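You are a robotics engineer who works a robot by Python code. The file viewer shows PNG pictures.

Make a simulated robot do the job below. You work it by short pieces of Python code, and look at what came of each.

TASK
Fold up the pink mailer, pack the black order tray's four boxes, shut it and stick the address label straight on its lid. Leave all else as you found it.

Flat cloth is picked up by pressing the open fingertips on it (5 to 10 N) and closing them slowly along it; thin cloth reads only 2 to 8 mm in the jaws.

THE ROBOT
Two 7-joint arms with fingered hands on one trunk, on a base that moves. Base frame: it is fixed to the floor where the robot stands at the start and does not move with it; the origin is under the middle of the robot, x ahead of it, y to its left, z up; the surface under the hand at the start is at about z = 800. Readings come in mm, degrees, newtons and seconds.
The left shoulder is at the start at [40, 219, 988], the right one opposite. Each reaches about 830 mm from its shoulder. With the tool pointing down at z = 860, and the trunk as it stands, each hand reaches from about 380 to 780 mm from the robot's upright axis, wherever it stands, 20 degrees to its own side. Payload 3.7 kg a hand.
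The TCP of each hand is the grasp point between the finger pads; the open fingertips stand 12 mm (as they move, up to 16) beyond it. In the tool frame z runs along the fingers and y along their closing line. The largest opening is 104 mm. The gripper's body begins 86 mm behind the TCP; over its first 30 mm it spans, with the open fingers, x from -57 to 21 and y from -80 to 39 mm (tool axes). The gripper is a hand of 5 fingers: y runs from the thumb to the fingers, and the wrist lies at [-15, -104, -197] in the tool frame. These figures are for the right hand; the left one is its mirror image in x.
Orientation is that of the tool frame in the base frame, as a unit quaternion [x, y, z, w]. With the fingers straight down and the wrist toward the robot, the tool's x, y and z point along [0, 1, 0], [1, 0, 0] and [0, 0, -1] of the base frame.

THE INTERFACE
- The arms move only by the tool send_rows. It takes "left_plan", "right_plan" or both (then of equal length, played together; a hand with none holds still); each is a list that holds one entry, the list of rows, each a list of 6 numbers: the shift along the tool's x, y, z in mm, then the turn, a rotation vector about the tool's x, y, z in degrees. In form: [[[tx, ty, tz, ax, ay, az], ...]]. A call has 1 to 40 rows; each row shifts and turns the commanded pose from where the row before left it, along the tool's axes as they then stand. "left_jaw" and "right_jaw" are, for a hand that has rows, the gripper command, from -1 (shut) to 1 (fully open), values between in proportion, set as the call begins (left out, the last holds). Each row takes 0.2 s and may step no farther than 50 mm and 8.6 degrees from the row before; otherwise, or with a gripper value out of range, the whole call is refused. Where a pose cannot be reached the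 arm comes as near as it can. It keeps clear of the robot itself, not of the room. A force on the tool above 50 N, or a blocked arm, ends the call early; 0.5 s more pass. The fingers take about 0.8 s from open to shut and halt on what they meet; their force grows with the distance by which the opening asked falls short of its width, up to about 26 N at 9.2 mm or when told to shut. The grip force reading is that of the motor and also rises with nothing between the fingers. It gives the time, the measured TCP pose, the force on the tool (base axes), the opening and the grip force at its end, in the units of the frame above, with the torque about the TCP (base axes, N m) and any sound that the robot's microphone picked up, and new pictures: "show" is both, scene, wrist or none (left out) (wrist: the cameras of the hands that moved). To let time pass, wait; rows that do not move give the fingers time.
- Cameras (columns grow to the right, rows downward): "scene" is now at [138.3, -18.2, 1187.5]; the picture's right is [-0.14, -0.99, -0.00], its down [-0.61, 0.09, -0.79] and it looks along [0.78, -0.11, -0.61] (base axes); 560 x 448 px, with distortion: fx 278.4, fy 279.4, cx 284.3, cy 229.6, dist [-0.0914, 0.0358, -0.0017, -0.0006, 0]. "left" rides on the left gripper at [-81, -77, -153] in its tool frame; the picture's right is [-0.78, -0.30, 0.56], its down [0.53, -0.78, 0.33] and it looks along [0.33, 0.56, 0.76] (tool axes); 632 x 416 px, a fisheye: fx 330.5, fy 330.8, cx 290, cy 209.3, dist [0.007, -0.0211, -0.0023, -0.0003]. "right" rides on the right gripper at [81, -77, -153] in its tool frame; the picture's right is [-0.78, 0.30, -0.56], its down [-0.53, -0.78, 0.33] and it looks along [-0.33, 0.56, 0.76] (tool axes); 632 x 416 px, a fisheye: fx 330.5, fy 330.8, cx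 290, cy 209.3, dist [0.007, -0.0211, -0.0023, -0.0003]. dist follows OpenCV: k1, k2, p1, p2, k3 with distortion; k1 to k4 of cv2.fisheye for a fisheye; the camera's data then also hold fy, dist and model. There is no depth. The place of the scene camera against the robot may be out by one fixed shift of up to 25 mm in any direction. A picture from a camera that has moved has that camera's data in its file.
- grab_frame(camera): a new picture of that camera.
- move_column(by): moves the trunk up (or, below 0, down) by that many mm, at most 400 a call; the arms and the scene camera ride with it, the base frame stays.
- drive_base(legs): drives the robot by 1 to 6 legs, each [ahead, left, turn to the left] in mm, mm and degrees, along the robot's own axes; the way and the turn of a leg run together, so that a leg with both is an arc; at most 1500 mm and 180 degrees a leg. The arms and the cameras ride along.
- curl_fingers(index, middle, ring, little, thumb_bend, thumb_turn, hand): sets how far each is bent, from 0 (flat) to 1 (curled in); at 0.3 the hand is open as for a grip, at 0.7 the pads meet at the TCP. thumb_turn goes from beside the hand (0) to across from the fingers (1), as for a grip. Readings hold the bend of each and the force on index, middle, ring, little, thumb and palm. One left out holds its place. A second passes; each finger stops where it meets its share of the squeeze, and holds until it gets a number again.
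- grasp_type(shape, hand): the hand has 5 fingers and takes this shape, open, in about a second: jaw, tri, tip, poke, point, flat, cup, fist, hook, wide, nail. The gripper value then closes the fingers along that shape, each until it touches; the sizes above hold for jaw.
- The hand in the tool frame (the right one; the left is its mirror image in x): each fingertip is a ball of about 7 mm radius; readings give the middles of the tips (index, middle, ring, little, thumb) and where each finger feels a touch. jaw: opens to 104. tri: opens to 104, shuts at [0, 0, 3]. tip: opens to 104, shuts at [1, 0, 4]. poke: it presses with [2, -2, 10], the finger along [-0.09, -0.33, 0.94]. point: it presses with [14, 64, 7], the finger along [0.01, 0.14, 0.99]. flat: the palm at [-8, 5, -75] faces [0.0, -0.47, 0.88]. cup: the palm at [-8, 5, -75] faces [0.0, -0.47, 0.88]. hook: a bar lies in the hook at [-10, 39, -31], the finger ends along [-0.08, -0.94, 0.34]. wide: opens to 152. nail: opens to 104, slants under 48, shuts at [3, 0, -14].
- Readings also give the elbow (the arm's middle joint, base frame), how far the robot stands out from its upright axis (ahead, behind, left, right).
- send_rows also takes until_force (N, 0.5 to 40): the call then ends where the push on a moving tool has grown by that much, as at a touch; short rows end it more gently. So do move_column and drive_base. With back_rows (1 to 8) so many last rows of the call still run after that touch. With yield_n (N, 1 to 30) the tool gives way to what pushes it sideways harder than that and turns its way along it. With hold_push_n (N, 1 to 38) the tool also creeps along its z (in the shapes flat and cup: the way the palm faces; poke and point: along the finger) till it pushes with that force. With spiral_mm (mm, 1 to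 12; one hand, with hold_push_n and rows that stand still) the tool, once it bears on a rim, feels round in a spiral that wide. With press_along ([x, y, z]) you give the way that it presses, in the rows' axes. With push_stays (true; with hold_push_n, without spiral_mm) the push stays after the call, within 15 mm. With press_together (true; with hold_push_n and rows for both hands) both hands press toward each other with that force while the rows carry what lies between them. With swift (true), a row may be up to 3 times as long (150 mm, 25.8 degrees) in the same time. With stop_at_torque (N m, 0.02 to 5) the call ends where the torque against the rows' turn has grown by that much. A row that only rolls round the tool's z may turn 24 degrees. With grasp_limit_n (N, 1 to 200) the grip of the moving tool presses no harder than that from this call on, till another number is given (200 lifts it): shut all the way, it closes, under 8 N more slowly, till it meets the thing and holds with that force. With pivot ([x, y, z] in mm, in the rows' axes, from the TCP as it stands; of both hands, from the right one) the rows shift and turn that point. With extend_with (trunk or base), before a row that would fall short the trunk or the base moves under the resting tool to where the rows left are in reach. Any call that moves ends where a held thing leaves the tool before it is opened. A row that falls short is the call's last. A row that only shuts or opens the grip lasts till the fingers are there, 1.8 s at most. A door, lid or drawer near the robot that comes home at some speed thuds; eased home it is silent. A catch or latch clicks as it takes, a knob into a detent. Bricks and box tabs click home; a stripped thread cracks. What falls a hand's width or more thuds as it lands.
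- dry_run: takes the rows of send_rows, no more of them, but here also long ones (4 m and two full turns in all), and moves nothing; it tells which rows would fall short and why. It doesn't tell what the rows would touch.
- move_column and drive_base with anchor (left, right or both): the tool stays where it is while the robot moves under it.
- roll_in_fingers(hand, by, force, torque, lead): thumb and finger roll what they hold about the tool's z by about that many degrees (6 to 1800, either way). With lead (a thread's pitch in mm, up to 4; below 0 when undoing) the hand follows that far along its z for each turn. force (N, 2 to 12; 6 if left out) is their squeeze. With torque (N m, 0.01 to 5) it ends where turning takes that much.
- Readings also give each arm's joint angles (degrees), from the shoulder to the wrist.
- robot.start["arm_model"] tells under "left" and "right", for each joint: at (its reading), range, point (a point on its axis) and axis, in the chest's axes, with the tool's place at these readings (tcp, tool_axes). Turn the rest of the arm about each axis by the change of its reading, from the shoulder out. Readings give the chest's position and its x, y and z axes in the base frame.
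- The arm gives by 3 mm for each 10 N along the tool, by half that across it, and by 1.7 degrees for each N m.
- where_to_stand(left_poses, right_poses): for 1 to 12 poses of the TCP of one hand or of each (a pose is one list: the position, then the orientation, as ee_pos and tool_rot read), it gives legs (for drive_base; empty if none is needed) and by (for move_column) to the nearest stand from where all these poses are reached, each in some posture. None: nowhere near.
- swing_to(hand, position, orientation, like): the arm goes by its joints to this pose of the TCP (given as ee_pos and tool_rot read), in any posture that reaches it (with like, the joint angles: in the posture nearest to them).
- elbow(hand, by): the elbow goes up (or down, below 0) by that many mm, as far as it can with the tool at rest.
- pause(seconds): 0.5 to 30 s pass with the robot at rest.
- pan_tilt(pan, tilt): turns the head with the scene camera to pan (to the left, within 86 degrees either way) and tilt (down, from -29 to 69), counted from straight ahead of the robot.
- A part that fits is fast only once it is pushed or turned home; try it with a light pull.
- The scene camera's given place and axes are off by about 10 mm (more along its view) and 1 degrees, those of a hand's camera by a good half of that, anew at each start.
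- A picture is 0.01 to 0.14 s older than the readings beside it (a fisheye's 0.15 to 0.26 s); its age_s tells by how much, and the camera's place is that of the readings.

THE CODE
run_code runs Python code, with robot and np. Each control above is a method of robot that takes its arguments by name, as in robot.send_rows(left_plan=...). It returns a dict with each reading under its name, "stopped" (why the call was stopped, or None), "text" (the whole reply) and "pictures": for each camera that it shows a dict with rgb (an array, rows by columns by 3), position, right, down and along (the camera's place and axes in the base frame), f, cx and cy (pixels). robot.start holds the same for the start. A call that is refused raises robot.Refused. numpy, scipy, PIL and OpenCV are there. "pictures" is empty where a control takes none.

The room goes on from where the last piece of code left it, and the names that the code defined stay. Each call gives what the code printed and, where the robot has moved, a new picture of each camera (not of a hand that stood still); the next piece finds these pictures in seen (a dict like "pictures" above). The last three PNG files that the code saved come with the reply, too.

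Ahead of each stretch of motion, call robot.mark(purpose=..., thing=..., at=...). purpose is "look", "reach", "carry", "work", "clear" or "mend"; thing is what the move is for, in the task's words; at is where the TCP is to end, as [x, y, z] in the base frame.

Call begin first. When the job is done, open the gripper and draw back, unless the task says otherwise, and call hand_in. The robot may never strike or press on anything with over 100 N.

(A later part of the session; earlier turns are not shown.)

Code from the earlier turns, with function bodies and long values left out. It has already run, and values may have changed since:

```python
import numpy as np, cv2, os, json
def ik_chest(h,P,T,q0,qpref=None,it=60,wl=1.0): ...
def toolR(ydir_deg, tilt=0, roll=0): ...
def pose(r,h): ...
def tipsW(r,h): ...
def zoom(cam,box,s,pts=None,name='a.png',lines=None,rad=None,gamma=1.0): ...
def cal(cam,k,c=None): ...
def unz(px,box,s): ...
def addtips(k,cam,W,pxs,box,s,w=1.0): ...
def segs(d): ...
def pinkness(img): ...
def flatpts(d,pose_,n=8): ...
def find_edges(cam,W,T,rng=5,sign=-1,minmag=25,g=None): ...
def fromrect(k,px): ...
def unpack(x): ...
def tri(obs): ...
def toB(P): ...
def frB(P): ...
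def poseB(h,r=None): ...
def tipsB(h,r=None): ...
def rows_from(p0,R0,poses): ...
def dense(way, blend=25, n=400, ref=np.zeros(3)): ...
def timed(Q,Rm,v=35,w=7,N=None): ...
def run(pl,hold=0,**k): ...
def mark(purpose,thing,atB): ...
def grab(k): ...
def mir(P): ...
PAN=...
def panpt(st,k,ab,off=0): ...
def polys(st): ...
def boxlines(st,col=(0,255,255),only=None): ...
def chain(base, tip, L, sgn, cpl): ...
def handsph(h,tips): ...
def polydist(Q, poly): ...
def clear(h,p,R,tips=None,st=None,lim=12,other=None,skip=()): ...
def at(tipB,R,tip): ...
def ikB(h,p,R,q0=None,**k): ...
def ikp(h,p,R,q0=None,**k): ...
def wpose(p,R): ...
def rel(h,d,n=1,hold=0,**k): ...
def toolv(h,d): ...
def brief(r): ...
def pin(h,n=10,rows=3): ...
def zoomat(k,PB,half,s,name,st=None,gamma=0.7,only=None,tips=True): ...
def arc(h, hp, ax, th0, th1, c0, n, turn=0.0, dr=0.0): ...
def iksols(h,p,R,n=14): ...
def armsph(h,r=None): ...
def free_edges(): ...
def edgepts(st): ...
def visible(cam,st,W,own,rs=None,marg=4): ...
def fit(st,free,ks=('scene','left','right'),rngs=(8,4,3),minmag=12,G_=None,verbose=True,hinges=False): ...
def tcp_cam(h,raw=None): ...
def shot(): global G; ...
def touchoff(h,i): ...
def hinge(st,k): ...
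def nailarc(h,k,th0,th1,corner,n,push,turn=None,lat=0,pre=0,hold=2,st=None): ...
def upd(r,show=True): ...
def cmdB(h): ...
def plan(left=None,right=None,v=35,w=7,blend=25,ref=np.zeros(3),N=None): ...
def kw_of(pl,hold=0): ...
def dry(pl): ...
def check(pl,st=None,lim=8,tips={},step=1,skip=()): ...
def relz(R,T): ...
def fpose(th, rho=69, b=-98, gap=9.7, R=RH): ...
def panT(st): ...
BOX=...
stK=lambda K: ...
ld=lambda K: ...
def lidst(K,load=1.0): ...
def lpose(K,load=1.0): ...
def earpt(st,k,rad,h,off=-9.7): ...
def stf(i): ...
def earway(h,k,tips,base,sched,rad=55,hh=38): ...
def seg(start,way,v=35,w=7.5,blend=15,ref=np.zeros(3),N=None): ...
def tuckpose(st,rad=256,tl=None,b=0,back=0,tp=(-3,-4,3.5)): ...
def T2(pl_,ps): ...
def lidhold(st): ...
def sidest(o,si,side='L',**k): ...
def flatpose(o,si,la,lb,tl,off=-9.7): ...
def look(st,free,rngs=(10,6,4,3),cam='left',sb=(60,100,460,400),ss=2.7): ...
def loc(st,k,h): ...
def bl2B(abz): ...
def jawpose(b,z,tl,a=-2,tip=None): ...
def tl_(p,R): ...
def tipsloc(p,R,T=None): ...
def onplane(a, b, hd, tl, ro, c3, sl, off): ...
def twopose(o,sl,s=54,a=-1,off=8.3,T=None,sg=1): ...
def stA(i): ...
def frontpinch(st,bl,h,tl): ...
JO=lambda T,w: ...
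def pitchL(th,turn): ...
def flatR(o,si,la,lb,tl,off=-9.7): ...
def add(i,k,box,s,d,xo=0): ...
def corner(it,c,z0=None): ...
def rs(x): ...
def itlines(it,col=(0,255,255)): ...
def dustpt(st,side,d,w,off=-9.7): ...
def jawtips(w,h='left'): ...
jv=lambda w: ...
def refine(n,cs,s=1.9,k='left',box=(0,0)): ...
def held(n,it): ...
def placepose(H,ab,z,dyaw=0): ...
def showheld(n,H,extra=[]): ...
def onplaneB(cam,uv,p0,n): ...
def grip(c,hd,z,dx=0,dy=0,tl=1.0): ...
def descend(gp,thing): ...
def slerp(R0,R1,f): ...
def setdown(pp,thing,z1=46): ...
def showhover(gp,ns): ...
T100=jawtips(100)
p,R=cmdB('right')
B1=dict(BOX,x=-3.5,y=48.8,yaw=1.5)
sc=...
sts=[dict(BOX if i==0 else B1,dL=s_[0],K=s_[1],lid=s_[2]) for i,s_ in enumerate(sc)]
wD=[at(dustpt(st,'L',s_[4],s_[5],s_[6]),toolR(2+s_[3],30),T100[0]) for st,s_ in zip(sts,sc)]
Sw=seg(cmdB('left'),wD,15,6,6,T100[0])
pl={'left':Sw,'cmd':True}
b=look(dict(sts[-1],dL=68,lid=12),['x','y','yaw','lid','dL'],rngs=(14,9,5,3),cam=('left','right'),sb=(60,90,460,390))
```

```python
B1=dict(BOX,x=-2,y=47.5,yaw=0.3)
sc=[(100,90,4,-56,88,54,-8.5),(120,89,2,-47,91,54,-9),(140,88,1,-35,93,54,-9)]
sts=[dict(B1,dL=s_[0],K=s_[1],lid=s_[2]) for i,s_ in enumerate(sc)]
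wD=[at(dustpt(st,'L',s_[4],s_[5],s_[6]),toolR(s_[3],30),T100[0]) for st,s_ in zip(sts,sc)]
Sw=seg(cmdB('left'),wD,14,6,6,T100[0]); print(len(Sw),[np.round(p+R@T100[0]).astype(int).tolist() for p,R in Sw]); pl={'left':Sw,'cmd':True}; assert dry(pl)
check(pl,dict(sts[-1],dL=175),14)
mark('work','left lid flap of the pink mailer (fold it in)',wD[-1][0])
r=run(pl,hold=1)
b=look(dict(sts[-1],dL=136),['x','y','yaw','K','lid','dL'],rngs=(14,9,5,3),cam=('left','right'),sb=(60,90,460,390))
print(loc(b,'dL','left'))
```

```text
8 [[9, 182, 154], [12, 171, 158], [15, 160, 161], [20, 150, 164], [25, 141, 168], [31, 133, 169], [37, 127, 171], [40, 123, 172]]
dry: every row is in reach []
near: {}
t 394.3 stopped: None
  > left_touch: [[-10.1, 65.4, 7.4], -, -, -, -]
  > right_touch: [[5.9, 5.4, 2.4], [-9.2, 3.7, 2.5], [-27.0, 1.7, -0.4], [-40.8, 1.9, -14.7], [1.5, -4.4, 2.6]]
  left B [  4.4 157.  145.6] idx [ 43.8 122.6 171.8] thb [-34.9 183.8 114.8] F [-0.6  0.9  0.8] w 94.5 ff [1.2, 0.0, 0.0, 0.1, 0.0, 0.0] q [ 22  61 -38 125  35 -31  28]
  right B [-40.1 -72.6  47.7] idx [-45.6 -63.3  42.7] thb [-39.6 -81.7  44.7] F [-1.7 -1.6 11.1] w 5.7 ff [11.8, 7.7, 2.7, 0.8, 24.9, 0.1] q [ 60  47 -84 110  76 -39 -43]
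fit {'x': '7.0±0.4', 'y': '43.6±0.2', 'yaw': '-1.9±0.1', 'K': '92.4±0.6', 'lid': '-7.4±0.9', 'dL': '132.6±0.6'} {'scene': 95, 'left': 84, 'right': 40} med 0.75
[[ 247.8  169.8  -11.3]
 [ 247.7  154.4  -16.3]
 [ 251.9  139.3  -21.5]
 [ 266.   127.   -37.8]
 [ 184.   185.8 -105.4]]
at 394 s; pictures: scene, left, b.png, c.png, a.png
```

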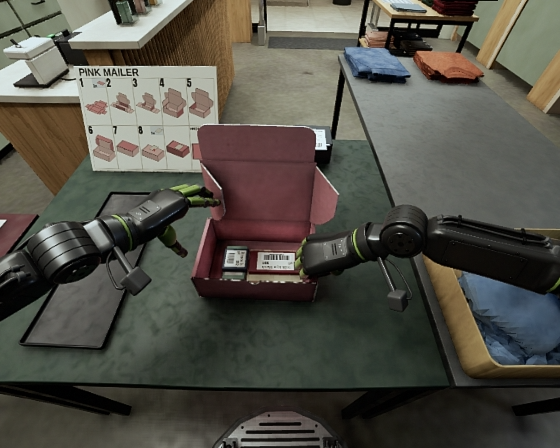

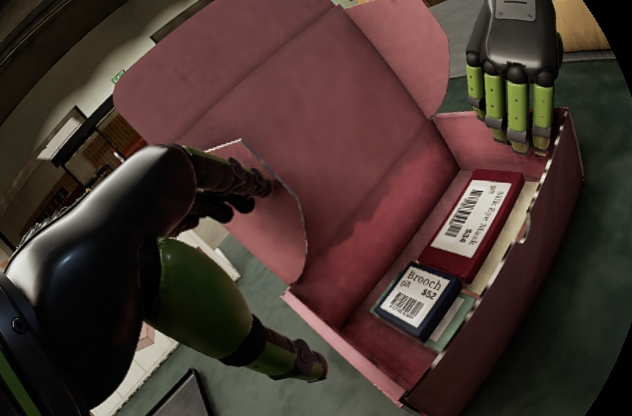

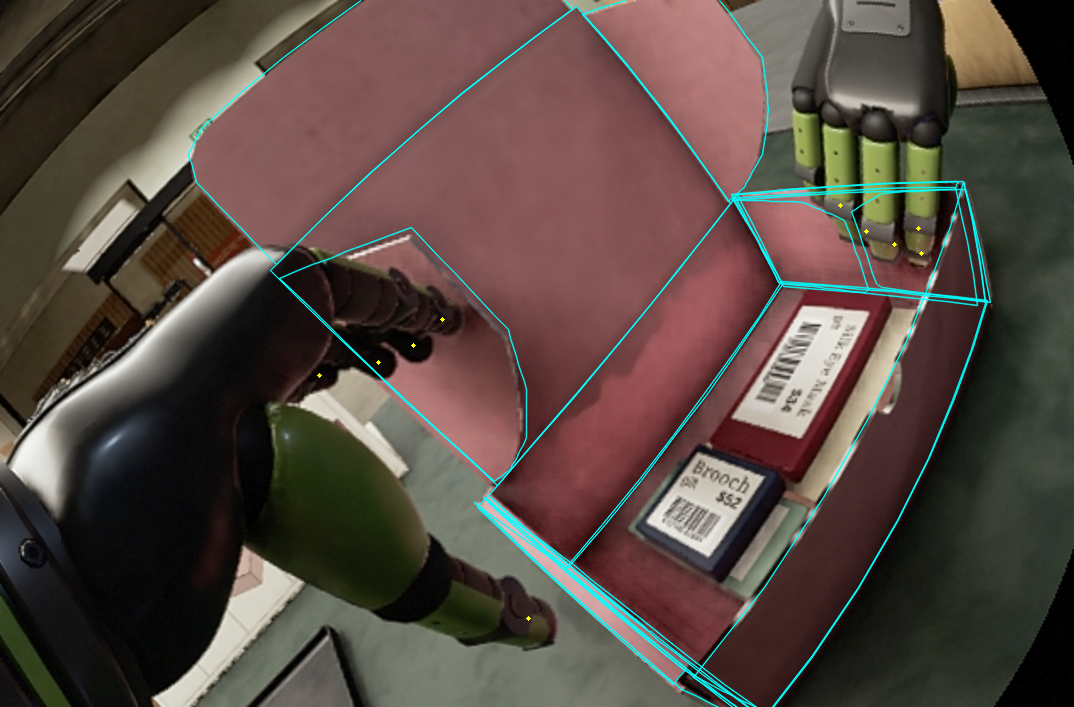

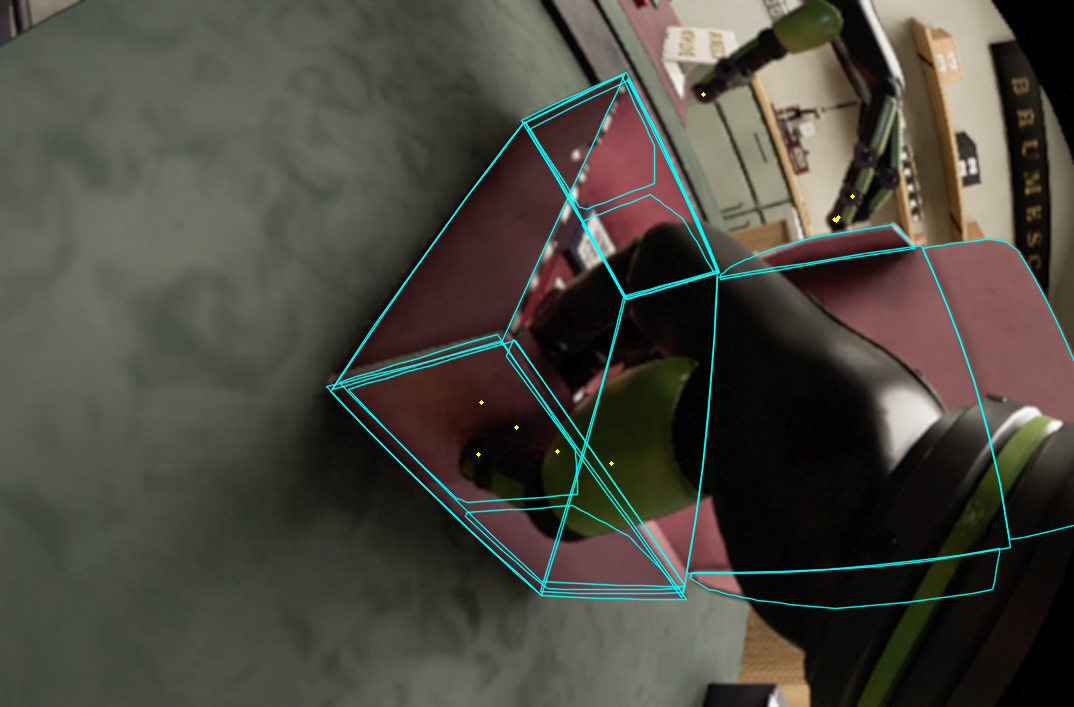

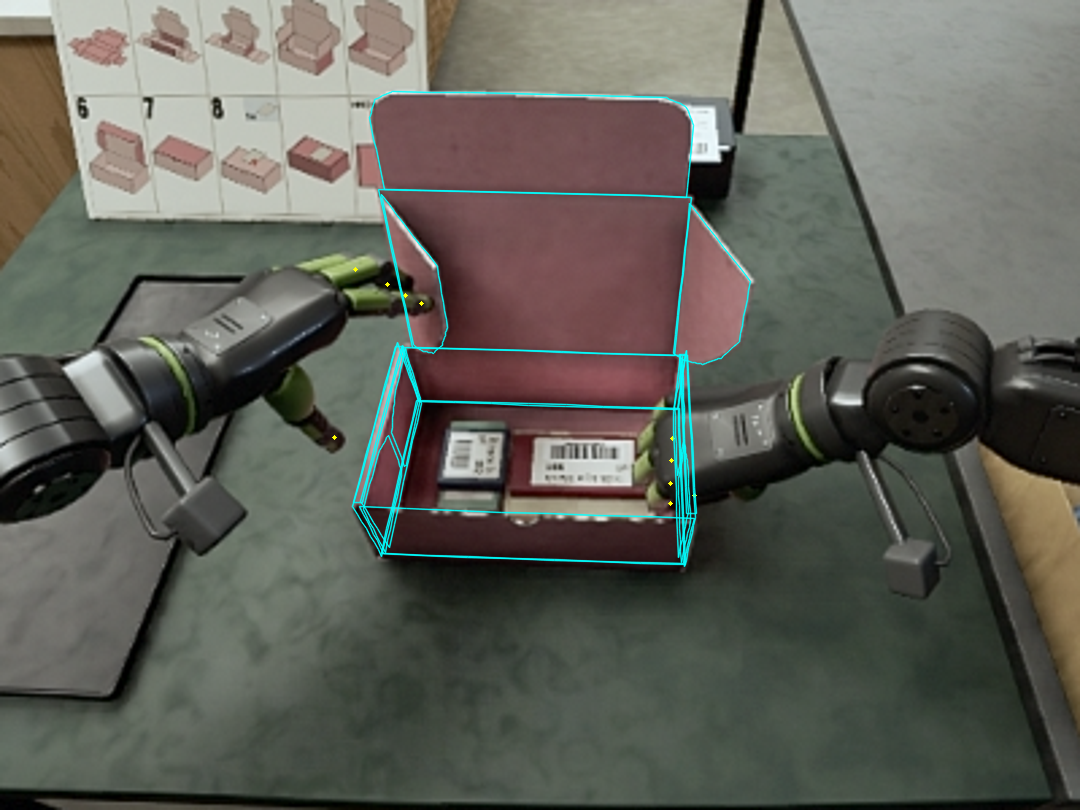

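```python
B1=dict(BOX,x=6,y=43.3,yaw=-2.5)
sc=[(152,89,-5,-24,93,55,-9.7),(174,88,-6,-9,94,55,-9.7)]
sts=[dict(B1,dL=s_[0],K=s_[1],lid=s_[2]) for i,s_ in enumerate(sc)]
wD=[at(dustpt(st,'L',s_[4],s_[5],s_[6]),toolR(s_[3],32),T100[0]) for st,s_ in zip(sts,sc)]
Sw=seg(cmdB('left'),wD,12,6,6,T100[0]); print(len(Sw),[np.round(p+R@T100[0]).astype(int).tolist() for p,R in Sw]); pl={'left':Sw,'cmd':True}; assert dry(pl)
check(pl,dict(sts[-1],dL=175),14)
mark('work','left lid flap of the pink mailer (fold it in)',wD[-1][0])
r=run(pl,hold=2)
b=look(dict(sts[-1],dL=168),['x','y','yaw','K','lid','dL'],rngs=(14,9,5,3),cam=('left','right'),sb=(60,90,460,390))
print(loc(b,'dL','left'))
```

```text
7 [[46, 121, 172], [54, 115, 173], [62, 110, 174], [70, 106, 174], [78, 103, 174], [86, 99, 173], [89, 98, 173]]
dry: every row is in reach []
near: {'l:lid': (('r2', 4.5), 6), 'l:dL': (('i2', 1.0), 6)}
t 396.6 stopped: None
  > left_mean force: [-0.99, 0.57, -0.03]
  > left_touch: [[-10.4, 60.0, 10.2], -, -, -, -]
  > right_mean force: [-1.15, -0.64, 10.37]
  > right_touch: [[4.8, 4.4, 2.2], [-10.4, 4.1, 4.2], [-27.4, 2.2, -1.4], [-40.5, 2.1, -12.9], [0.0, -4.5, 3.6]]
  left B [ 40.3 109.6 147.2] idx [ 85.9  95.5 171.5] thb [ -5.7 116.5 114.9] F [-1.4 -0.1 -0.6] w 94.4 ff [1.2, 0.0, 0.1, 0.0, 0.0, 0.0] q [ 18  29 -36 126  -6 -65  42]
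  right B [-40.4 -72.7  47.6] idx [-44.  -64.1  44.1] thb [-39.9 -81.8  45.3] F [-1.4 -1.5  9.4] w 5.2 ff [12.1, 7.9, 2.8, 0.5, 24.2, 0.0] q [ 60  47 -84 110  76 -39 -43]
fit {'x': '6.6±0.4', 'y': '44.5±0.4', 'yaw': '-2.7±0.1', 'K': '88.1±0.7', 'lid': '-10.5±1.0', 'dL': '163.9±1.2'} {'scene': 74, 'left': 40, 'right': 29} med 0.73
[[248.3 173.6  -9. ]
 [251.9 155.3  -8.9]
 [255.6 141.  -14.3]
 [267.  127.5 -31.7]
 [173.1 179.3 -88.7]]
at 397 s; pictures: scene, left, b.png, c.png, a.png
```

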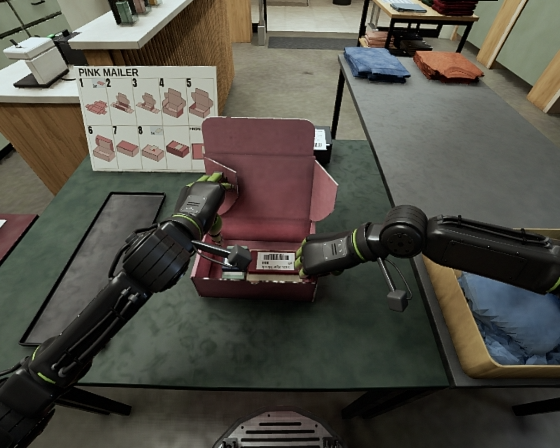

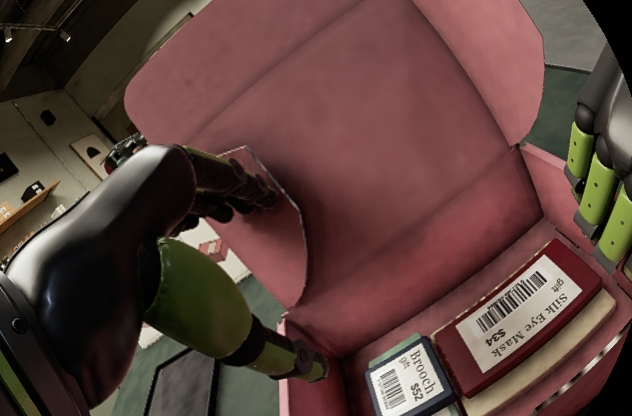

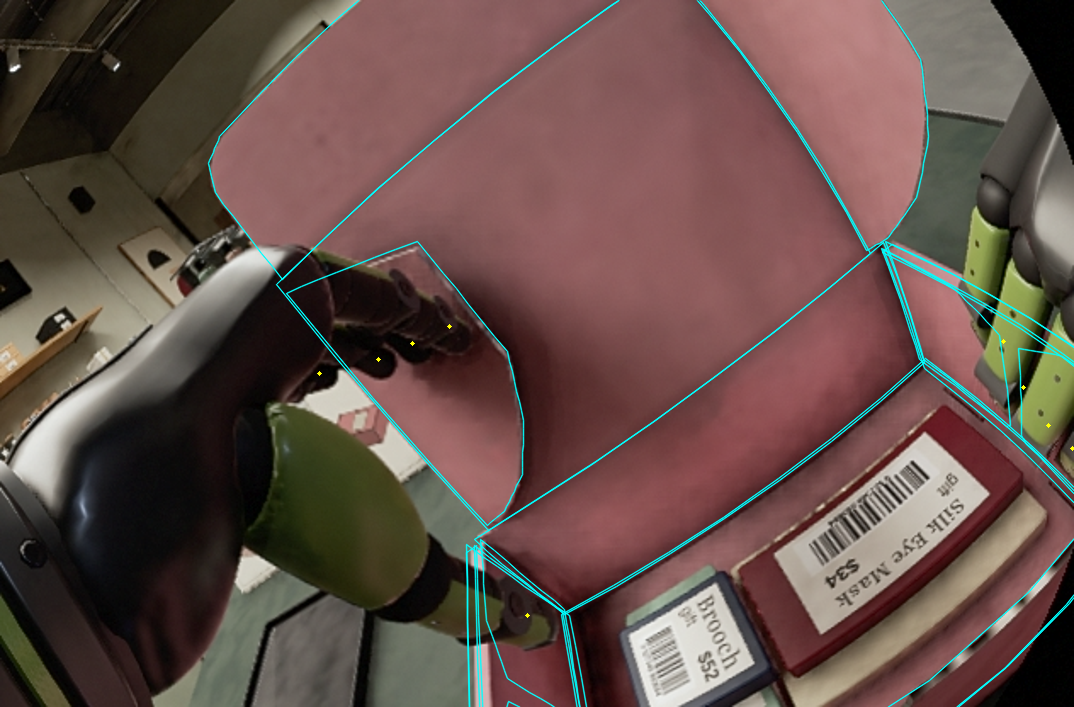

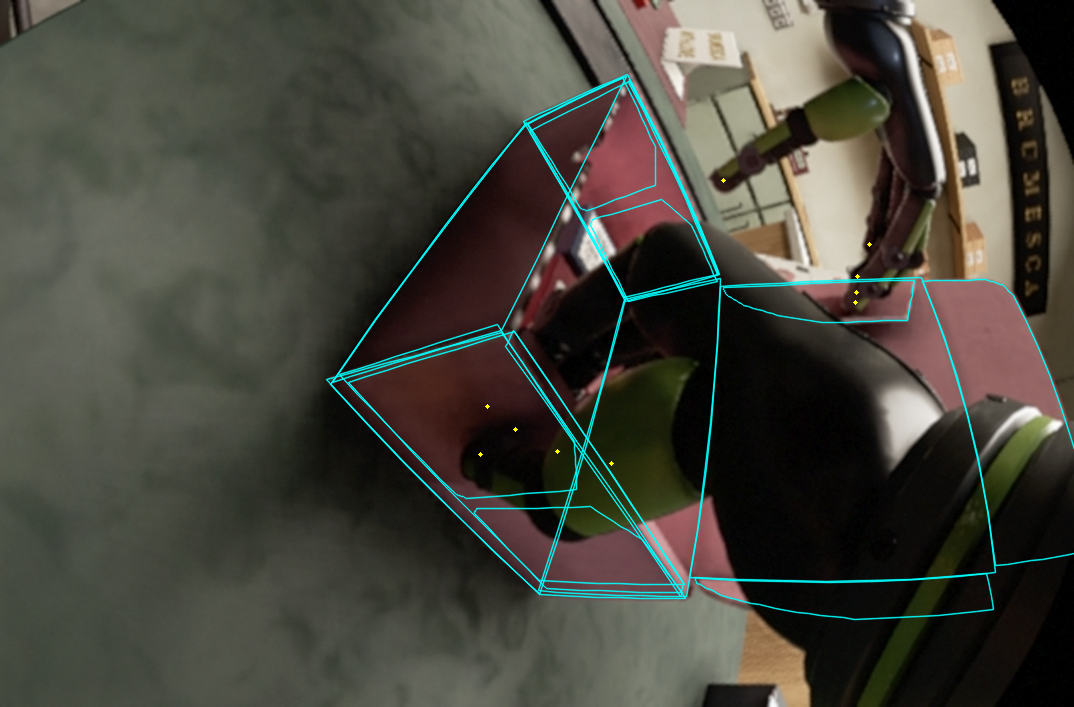

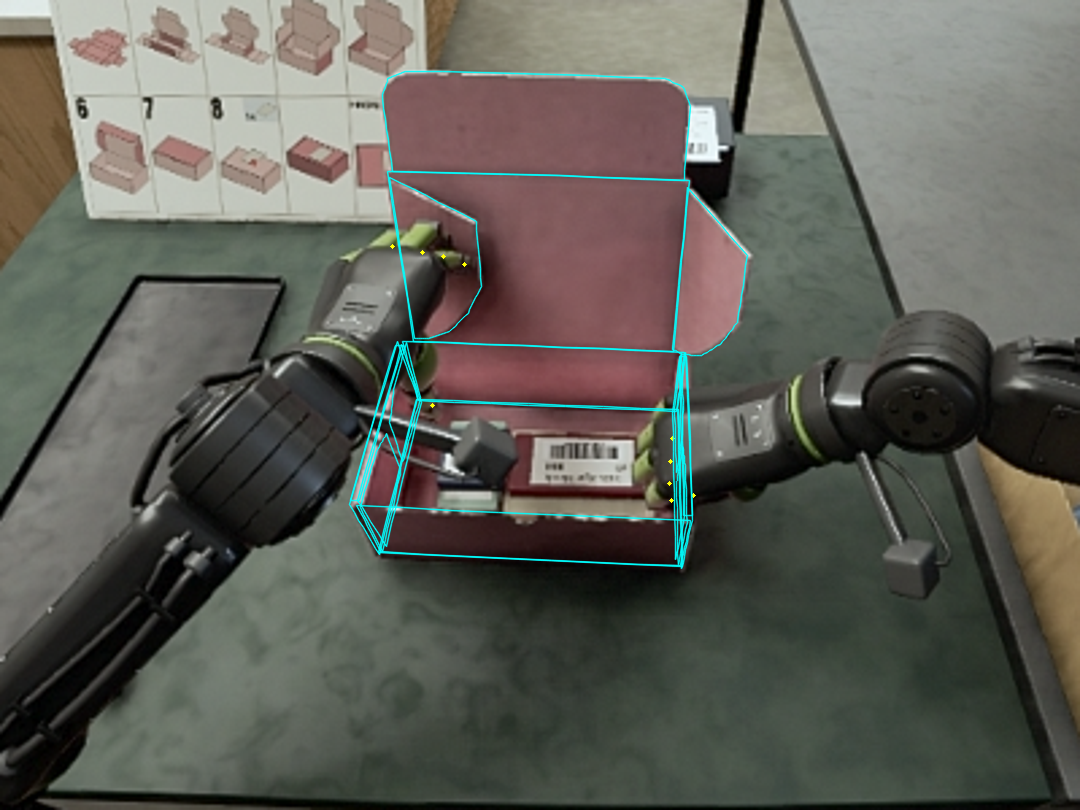

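```python
p,R=cmdB('left')
w=[(p+np.array([13,3,-1.5])*f,R) for f in(0.4,0.8,1)]
mark('work','left lid flap of the pink mailer (fold it in)',w[-1][0])
r=run({'left':w,'cmd':True},hold=2)
b=look(dict(b,dL=173,lid=-12),['x','y','yaw','K','lid','dL'],rngs=(8,5,3),cam=('left','right'),sb=(60,90,460,390))
print(loc(b,'dL','left'))
```

```text
t 398.1 stopped: None
  > left_mean force: [-1.59, 0.4, 0.91]
  > left_touch: [[-10.0, 60.8, 9.0], [6.0, 59.3, 12.7], -, -, -]
  > right_mean force: [-1.74, 0.12, 10.27]
  > right_touch: [[5.0, 4.7, 1.6], [-11.3, 3.3, 3.4], [-26.9, 2.0, -0.9], [-42.0, 1.5, -13.0], [-0.5, -5.1, 2.9]]
  left B [ 52.  113.3 144.1] idx [ 99.  100.1 169.9] thb [  6.1 120.3 111.5] F [-1.5  0.1  0.5] w 94.6 ff [0.8, 0.7, 0.0, 0.0, 0.0, 0.1] q [ 20  29 -35 123  -5 -63  42]
  right B [-42.  -72.6  47.3] idx [-45.6 -64.   43.8] thb [-40.9 -82.4  44.5] F [-2.6 -0.2 10. ] w 5.1 ff [12.1, 7.8, 2.7, 1.6, 24.2, 0.0] q [ 60  47 -84 110  76 -39 -43]
fit {'x': '7.0±0.4', 'y': '44.8±0.5', 'yaw': '-2.2±0.2', 'K': '87.2±0.6', 'lid': '-11.9±0.9', 'dL': '171.9±1.8'} {'scene': 81, 'left': 40, 'right': 22} med 0.75
[[248.7 166.6  -9.7]
 [251.7 150.1  -8.1]
 [254.7 134.6 -11.5]
 [265.5 118.8 -27.2]
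 [168.6 160.9 -87.1]]
at 398 s; pictures: scene, left, b.png, c.png, a.png
```

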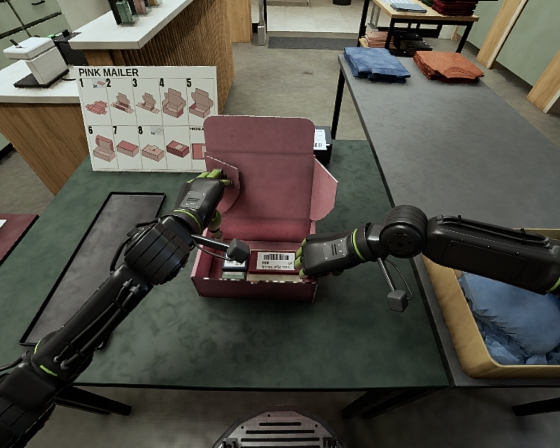

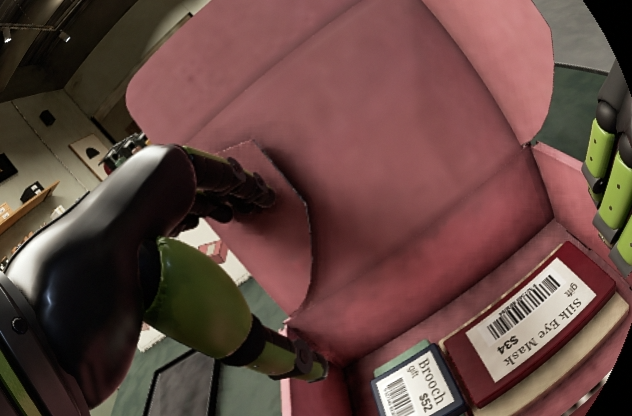

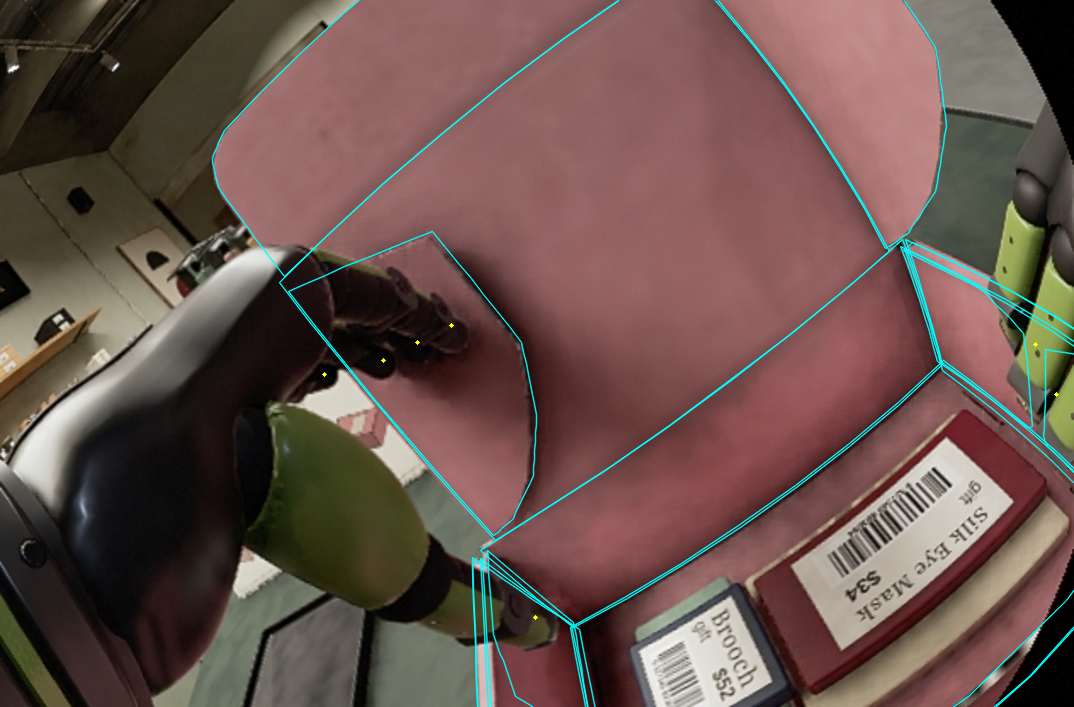

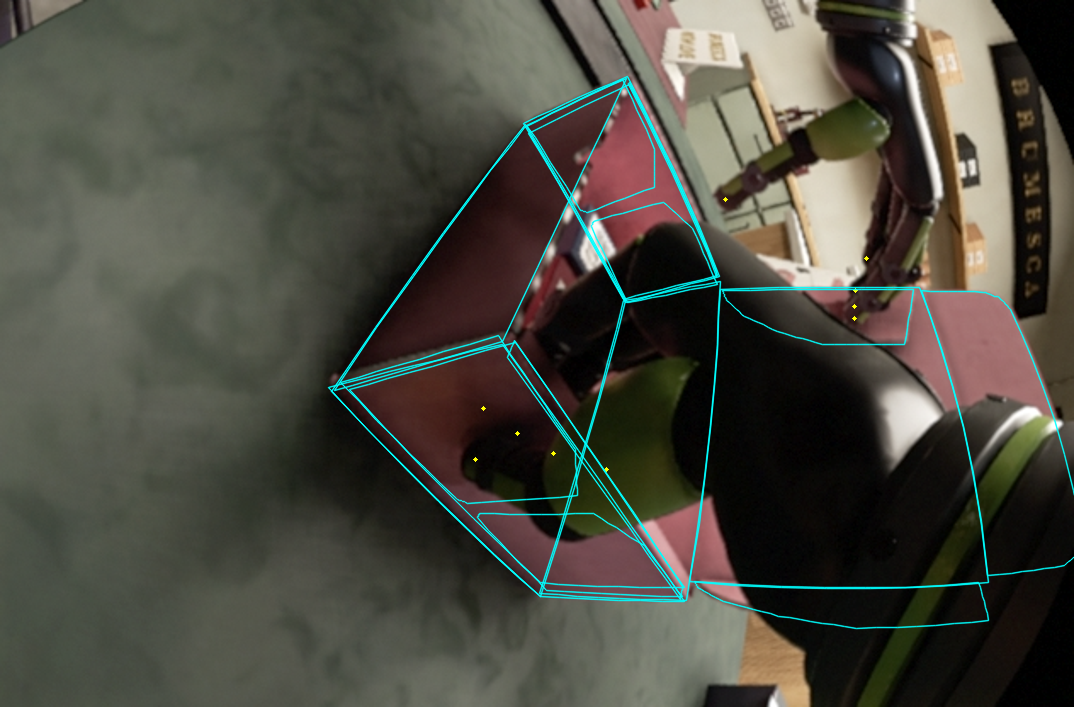

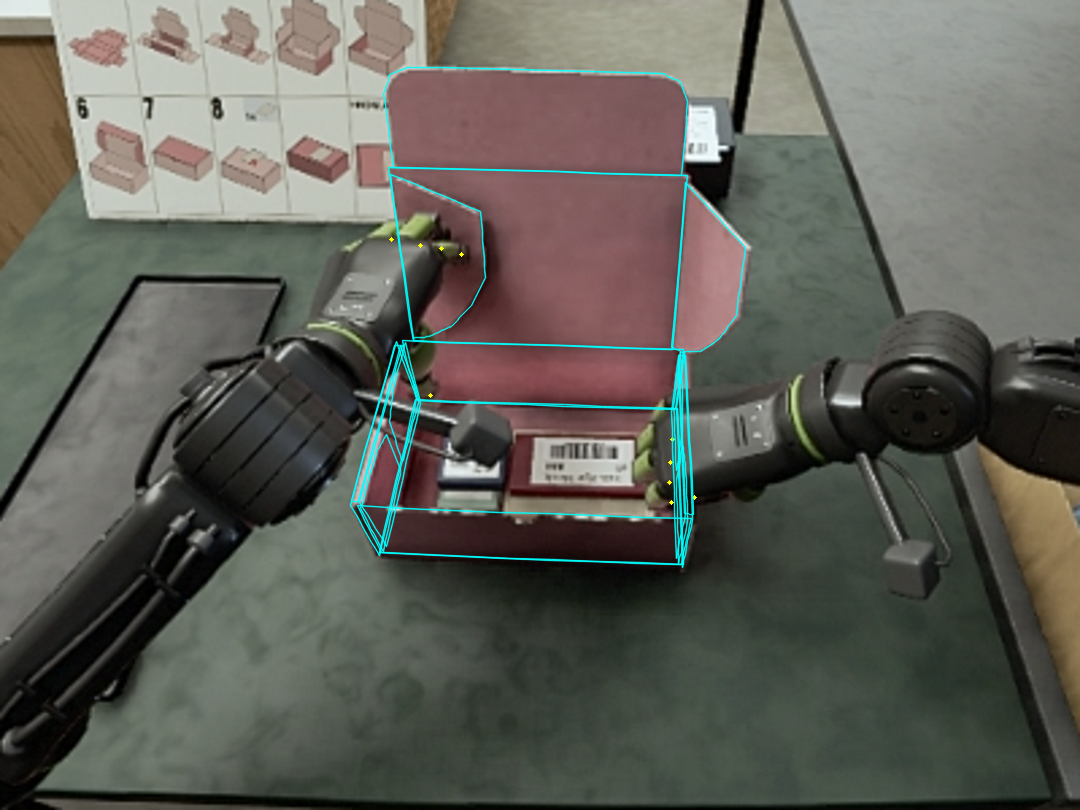

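```python
import inspect
b2=look(b,[],cam=('left','right'),sb=(60,60,500,400),ss=2.5)
print(poseB('left'),poseB('right'))
print(tipsB('left'),tipsB('right'))
print(PAN)
```

```text
(array([ 51.97221035, 113.34970834, 144.1303485 ]), array([[ 0.16057705,  0.83402538,  0.52784153],
       [ 0.98702051, -0.13696003, -0.08385984],
       [ 0.00235196,  0.53445638, -0.84519279]])) (array([-41.97507859, -72.58457279,  47.3303485 ]), array([[-0.9471617 , -0.08485091,  0.30932998],
       [-0.06287252,  0.99478107,  0.08035961],
       [-0.31453419,  0.05666519, -0.94755332]]))
[[ 99.0105616  100.06347463 169.85581264]
 [104.23945361 116.02651489 171.77415411]
 [104.43566608 131.79217615 174.9467596 ]
 [ 94.99245321 150.1138457  188.76494167]
 [  6.14798409 120.27462616 111.51216642]] [[-45.59638626 -64.04790277  43.81162776]
 [-29.53023169 -63.3217718   48.06267599]
 [-16.73396843 -64.01219966  56.40287719]
 [ -5.63681848 -65.1238555   73.12314884]
 [-40.9196244  -82.38702861  44.52181215]]
{'base': (None, None, None, [(-79.2, -123.2), (-79.2, 123.2), (79.2, 123.2), (79.2, -123.2)]), 'F': ('base', (-79.2, 0), (0, 1), [(-79.2, -121.5), (-157.5, -121.5), (-157.5, 121.5), (-79.2, 121.5)]), 'K': ('base', (79.2, 0), (0, -1), [(79.2, -121.5), (158.0, -121.5), (158.0, 121.5), (79.2, 121.5)]), 'lid': ('K', (158.0, 0), (0, -1), [(158.0, -111.8), (311.5, -111.8), (311.5, 111.8), (158.0, 111.8)]), 'T': ('lid', (311.5, 0), (0, -1), [(311.5, -108), (366, -108), (379, -102), (384.3, -89), (384.3, 89), (379, 102), (366, 108), (311.5, 108)]), 'eFL': ('F', (0, 120.0), (1, 0), [(-82.5, 120.0), (-82.5, 192), (-86, 195.5), (-139.6, 195.5), (-152.2, 170.4), (-155.5, 120.0)]), 'eKL': ('K', (0, 120.0), (1, 0), [(82.5, 120.0), (82.5, 192), (86, 195.5), (139.6, 195.5), (152.2, 170.4), (155.5, 120.0)]),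 'dL': ('lid', (0, 111.8), (1, 0), [(160, 111.8), (163, 126), (176, 148), (198, 167), (226, 181.4), (281.6, 181.4), (306, 111.8)]), 'oL': ('base', (0, 123.2), (1, 0), [(-81, 123.2), (-81, 201.7), (81, 201.7), (81, 123.2)]), 'sL': ('oL', (0, 201.7), (1, 0), [(-77, 201.7), (-77, 208.3), (77, 208.3), (77, 201.7)]), 'iL': ('sL', (0, 208.3), (1, 0), [(-77, 208.3), (-74, 285), (74, 285), (77, 208.3)]), 'eFR': ('F', (0, -120.0), (-1, 0), [(-82.5, -120.0), (-82.5, -192), (-86, -195.5), (-139.6, -195.5), (-152.2, -170.4), (-155.5, -120.0)]), 'eKR': ('K', (0, -120.0), (-1, 0), [(82.5, -120.0), (82.5, -192), (86, -195.5), (139.6, -195.5), (152.2, -170.4), (155.5, -120.0)]), 'dR': ('lid', (0, -111.8), (-1, 0), [(160, -111.8), (163, -126), (176, -148), (198, -167), (226, -181.4), (281.6, -181.4), (306, -111.8)]), 'oR': ('base', (0, -123.2), (-1, 0), [(-81, -123.2), (-81, -201.7), (81, -201.7), (81, -123.2)]), 'sR': ('oR', (0, -201.7), (-1, 0), [(-77, -201.7), (-77, -208.3), (77, -208.3), (77, -201.7)]), 'iR': ('sR', (0, -208.3), (-1, 0), [(-77, -208.3), (-74, -285), (74, -285), (77, -208.3)])}
at 398 s; pictures: b.png, c.png, a.png
```

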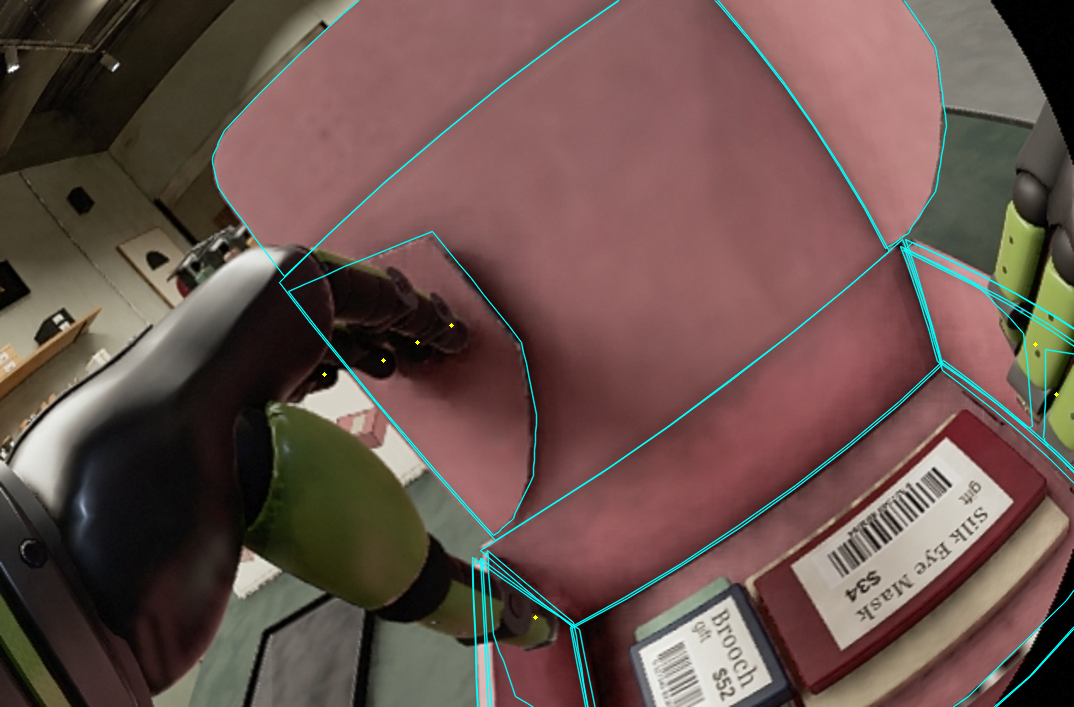

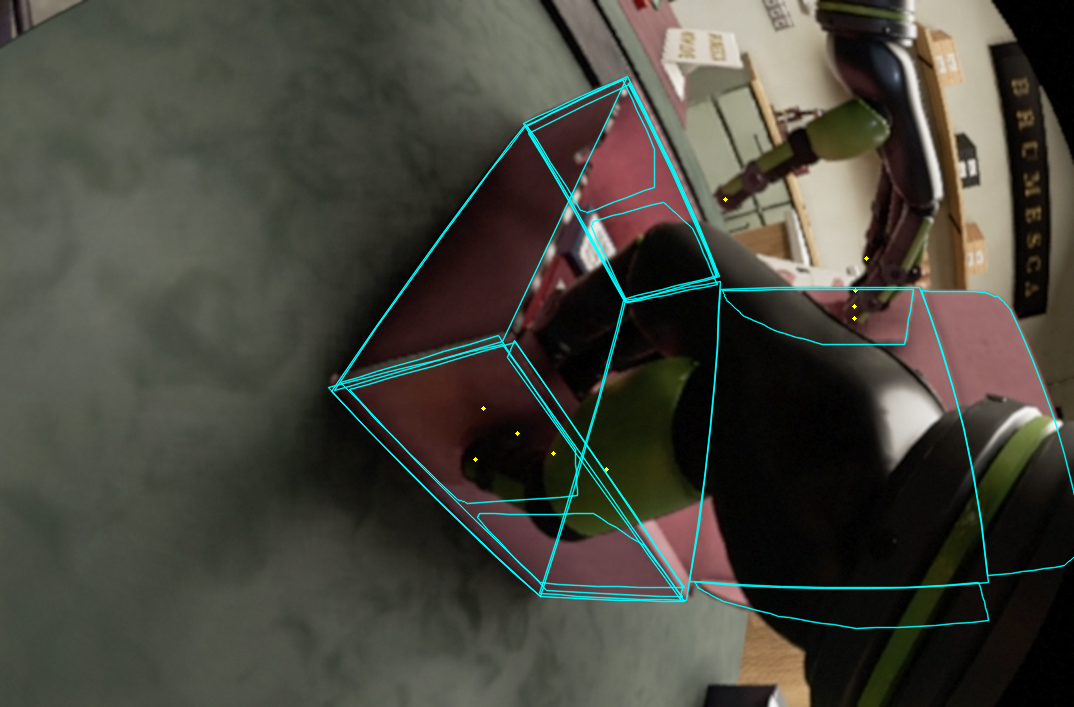

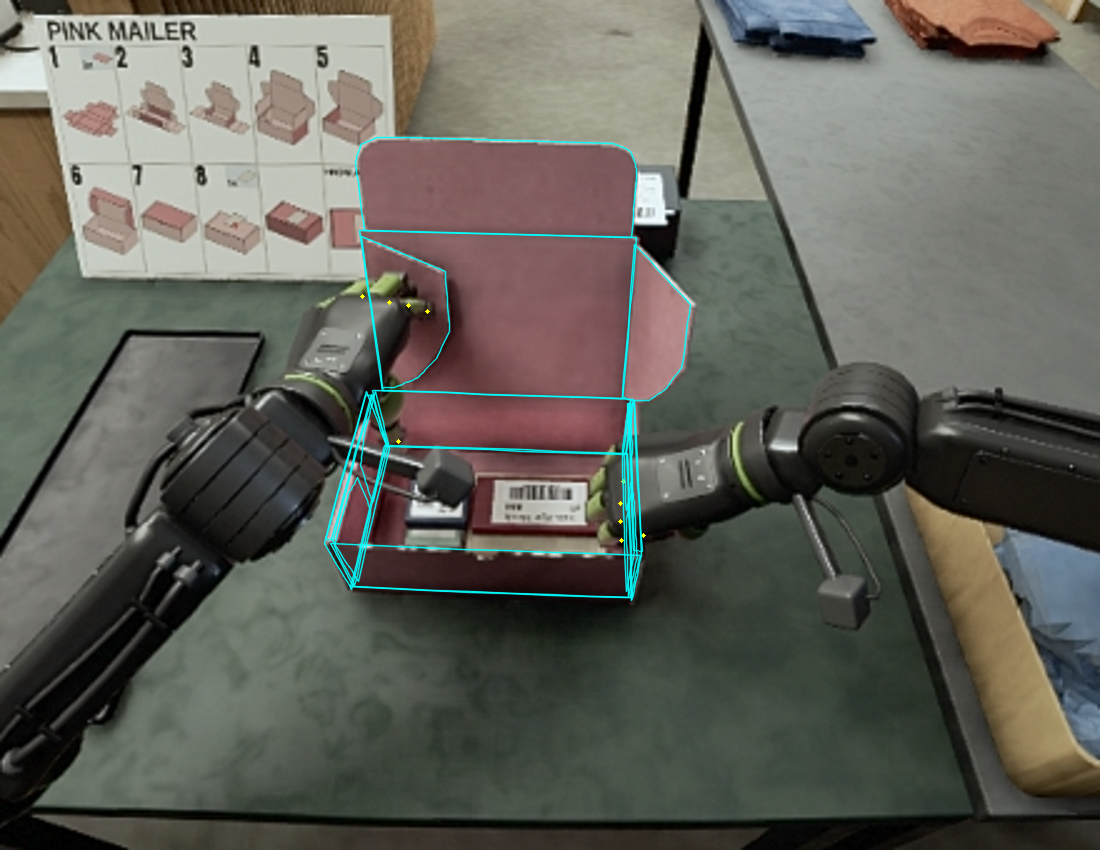

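```python
BOX.update(x=b['x'],y=b['y'],yaw=b['yaw'],K=90,lid=0,dL=89)
yaw=BOX['yaw']
def tuckpt(st,s,bl,off=-0.8): return panpt(st,'T',(311.5+s,bl),off)
print('edge',tuckpt(BOX,73,35),'crease',tuckpt(BOX,0,35))
p0,R0=poseB('left')
e=tuckpt(BOX,73,35)
way=[(p0+[-28,-6,22],toolR(-8,35)),(np.array([28,95,235.]),toolR(-5,42)),(e+[-42,0,2],toolR(yaw,45))]
pl=plan(left=way,v=38,w=6,blend=30)
print(len(pl['left'])); check(pl,BOX,lim=12,tips={'left':jawtips(70)}); dry(pl)
# later poses of the arc: reach and clearance to the right hand
for lid,T,tilt in [(0,25,47),(4,50,72),(7,75,85),(10,100,85)]:
    st=dict(BOX,lid=lid,T=T); p=tuckpt(st,50,35); R=toolR(yaw,tilt)
    q,er,ea,pts=ikB('left',p,R)
    print(lid,T,tilt,np.round(p),np.round(q),round(er,1),round(ea,1),clear('left',p,R,jawtips(2),st,12,other=('right',*poseB('right'),None)))
```

```text
edge [ 87.45629083  76.71476722 304.5       ] crease [ 87.45629083  76.71476722 231.5       ]
6
near: {'l:lid': (('m2', 2.9), 0), 'l:dL': (('l1', -7.3), 0), 'l:T': (('m2', 10.8), 4)}
dry: every row is in reach []
0 25 47 [ 66.  78. 277.] [ 29.  15. -37. 128. -21. -75.  39.] 0.0 0.0 {'T': ('l2', -5.3)}
4 50 72 [ 36.  79. 261.] [ 10.  19. -40. 125. -65. -46.  68.] 0.0 0.0 {'T': ('l2', -4.2)}
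7 75 85 [ 19.  79. 237.] [ 12.  26. -52. 115. -95. -55. 100.] 0.0 0.0 {'T': ('l2', -0.5)}
10 100 85 [ 14.  80. 212.] [ 13.  28. -56. 112. -98. -60. 104.] 0.0 0.0 {'T': ('t1', -5.3)}
at 398 s; pictures: scene
```

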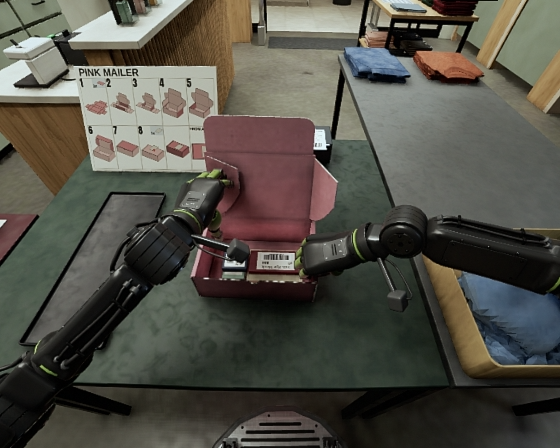

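```python
print([j['range'] for j in robot.start['arm_model']['left']['joints']] if 'joints' in robot.start['arm_model']['left'] else robot.start['arm_model']['left'])
way=[(p0+[-28,-6,22],toolR(-8,35)),(np.array([26,95,235.]),toolR(-5,42)),(e+[-42,0,4],toolR(yaw,45))]
pl=plan(left=way,v=30,w=6,blend=30)
mark('reach','tuck flap of the pink mailer',tuckpt(BOX,50,35))
r=run(pl,left_jaw=jv(66))
b=look(BOX,['x','y','yaw','lid','T','dL','dR'],cam=('left','right'),sb=(60,40,500,380),ss=2.5)
```

```text
{'at': [84.95, 8.72, -34.63, 79.37, 33.9, -114.93, 35.33], 'range': [[-66.0, 170.0], [-23.0, 147.0], [-147.0, 147.0], [2.0, 144.0], [-164.0, 164.0], [-115.0, 115.0], [-172.0, 172.0]], 'point': [[38.9, 151.8, 0.4], [38.9, 220.4, 0.4], [132.6, 234.8, -7.8], [354.4, 257.2, -10.7], [404.7, 213.2, 58.0], [471.7, 109.1, 213.9], [504.8, 109.0, 170.0]], 'axis': [[0.0, -1.0, 0.0012], [0.087, 0.0012, 0.9962], [-0.9847, -0.1515, 0.0862], [0.0749, -0.814, -0.576], [-0.3363, 0.5232, -0.7831], [-0.4614, -0.8164, -0.3473], [-0.6027, 0.0012, 0.798]], 'slides': [False, False, False, False, False, False, False], 'tcp': [576.3, 93.8, 16.8], 'tool_axes': [[-0.0001, 1.0, -0.0015], [1.0, 0.0001, 0.0011], [0.0011, -0.0015, -1.0]]}
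t 400.6 stopped: None
  > right_touch: [[5.6, 5.9, 2.4], [-11.4, 3.6, 3.3], [-27.2, 2.2, -0.9], [-42.7, 2.8, -13.2], [-0.4, -4.9, 3.1]]
  left B [ 46.5  75.9 308.1] idx [ 77.4  68.1 332.2] thb [ 19.   76.3 277.8] F [-0.5  0.3  0.3] w 66.0 ff [0.0, 0.0, 0.1, 0.0, 0.0, 0.1] q [ 36  14 -38 132 -16 -86  36]
  right B [-41.9 -72.7  47.2] idx [-45.5 -64.1  43.7] thb [-40.8 -82.5  44.4] F [-2.2  0.9 10.7] w 5.2 ff [12.4, 8.0, 2.7, 1.5, 24.4, 0.0] q [ 60  47 -84 110  76 -39 -43]
fit {'x': '6.8±0.6', 'y': '43.4±0.5', 'yaw': '-2.4±0.2', 'lid': '-9.1±0.5', 'T': '7.2±1.2', 'dL': '69.9±15.4', 'dR': '52.7±0.9'} {'scene': 56, 'left': 41, 'right': 34} med 0.51
at 401 s; pictures: scene, left, b.png, c.png, a.png
```

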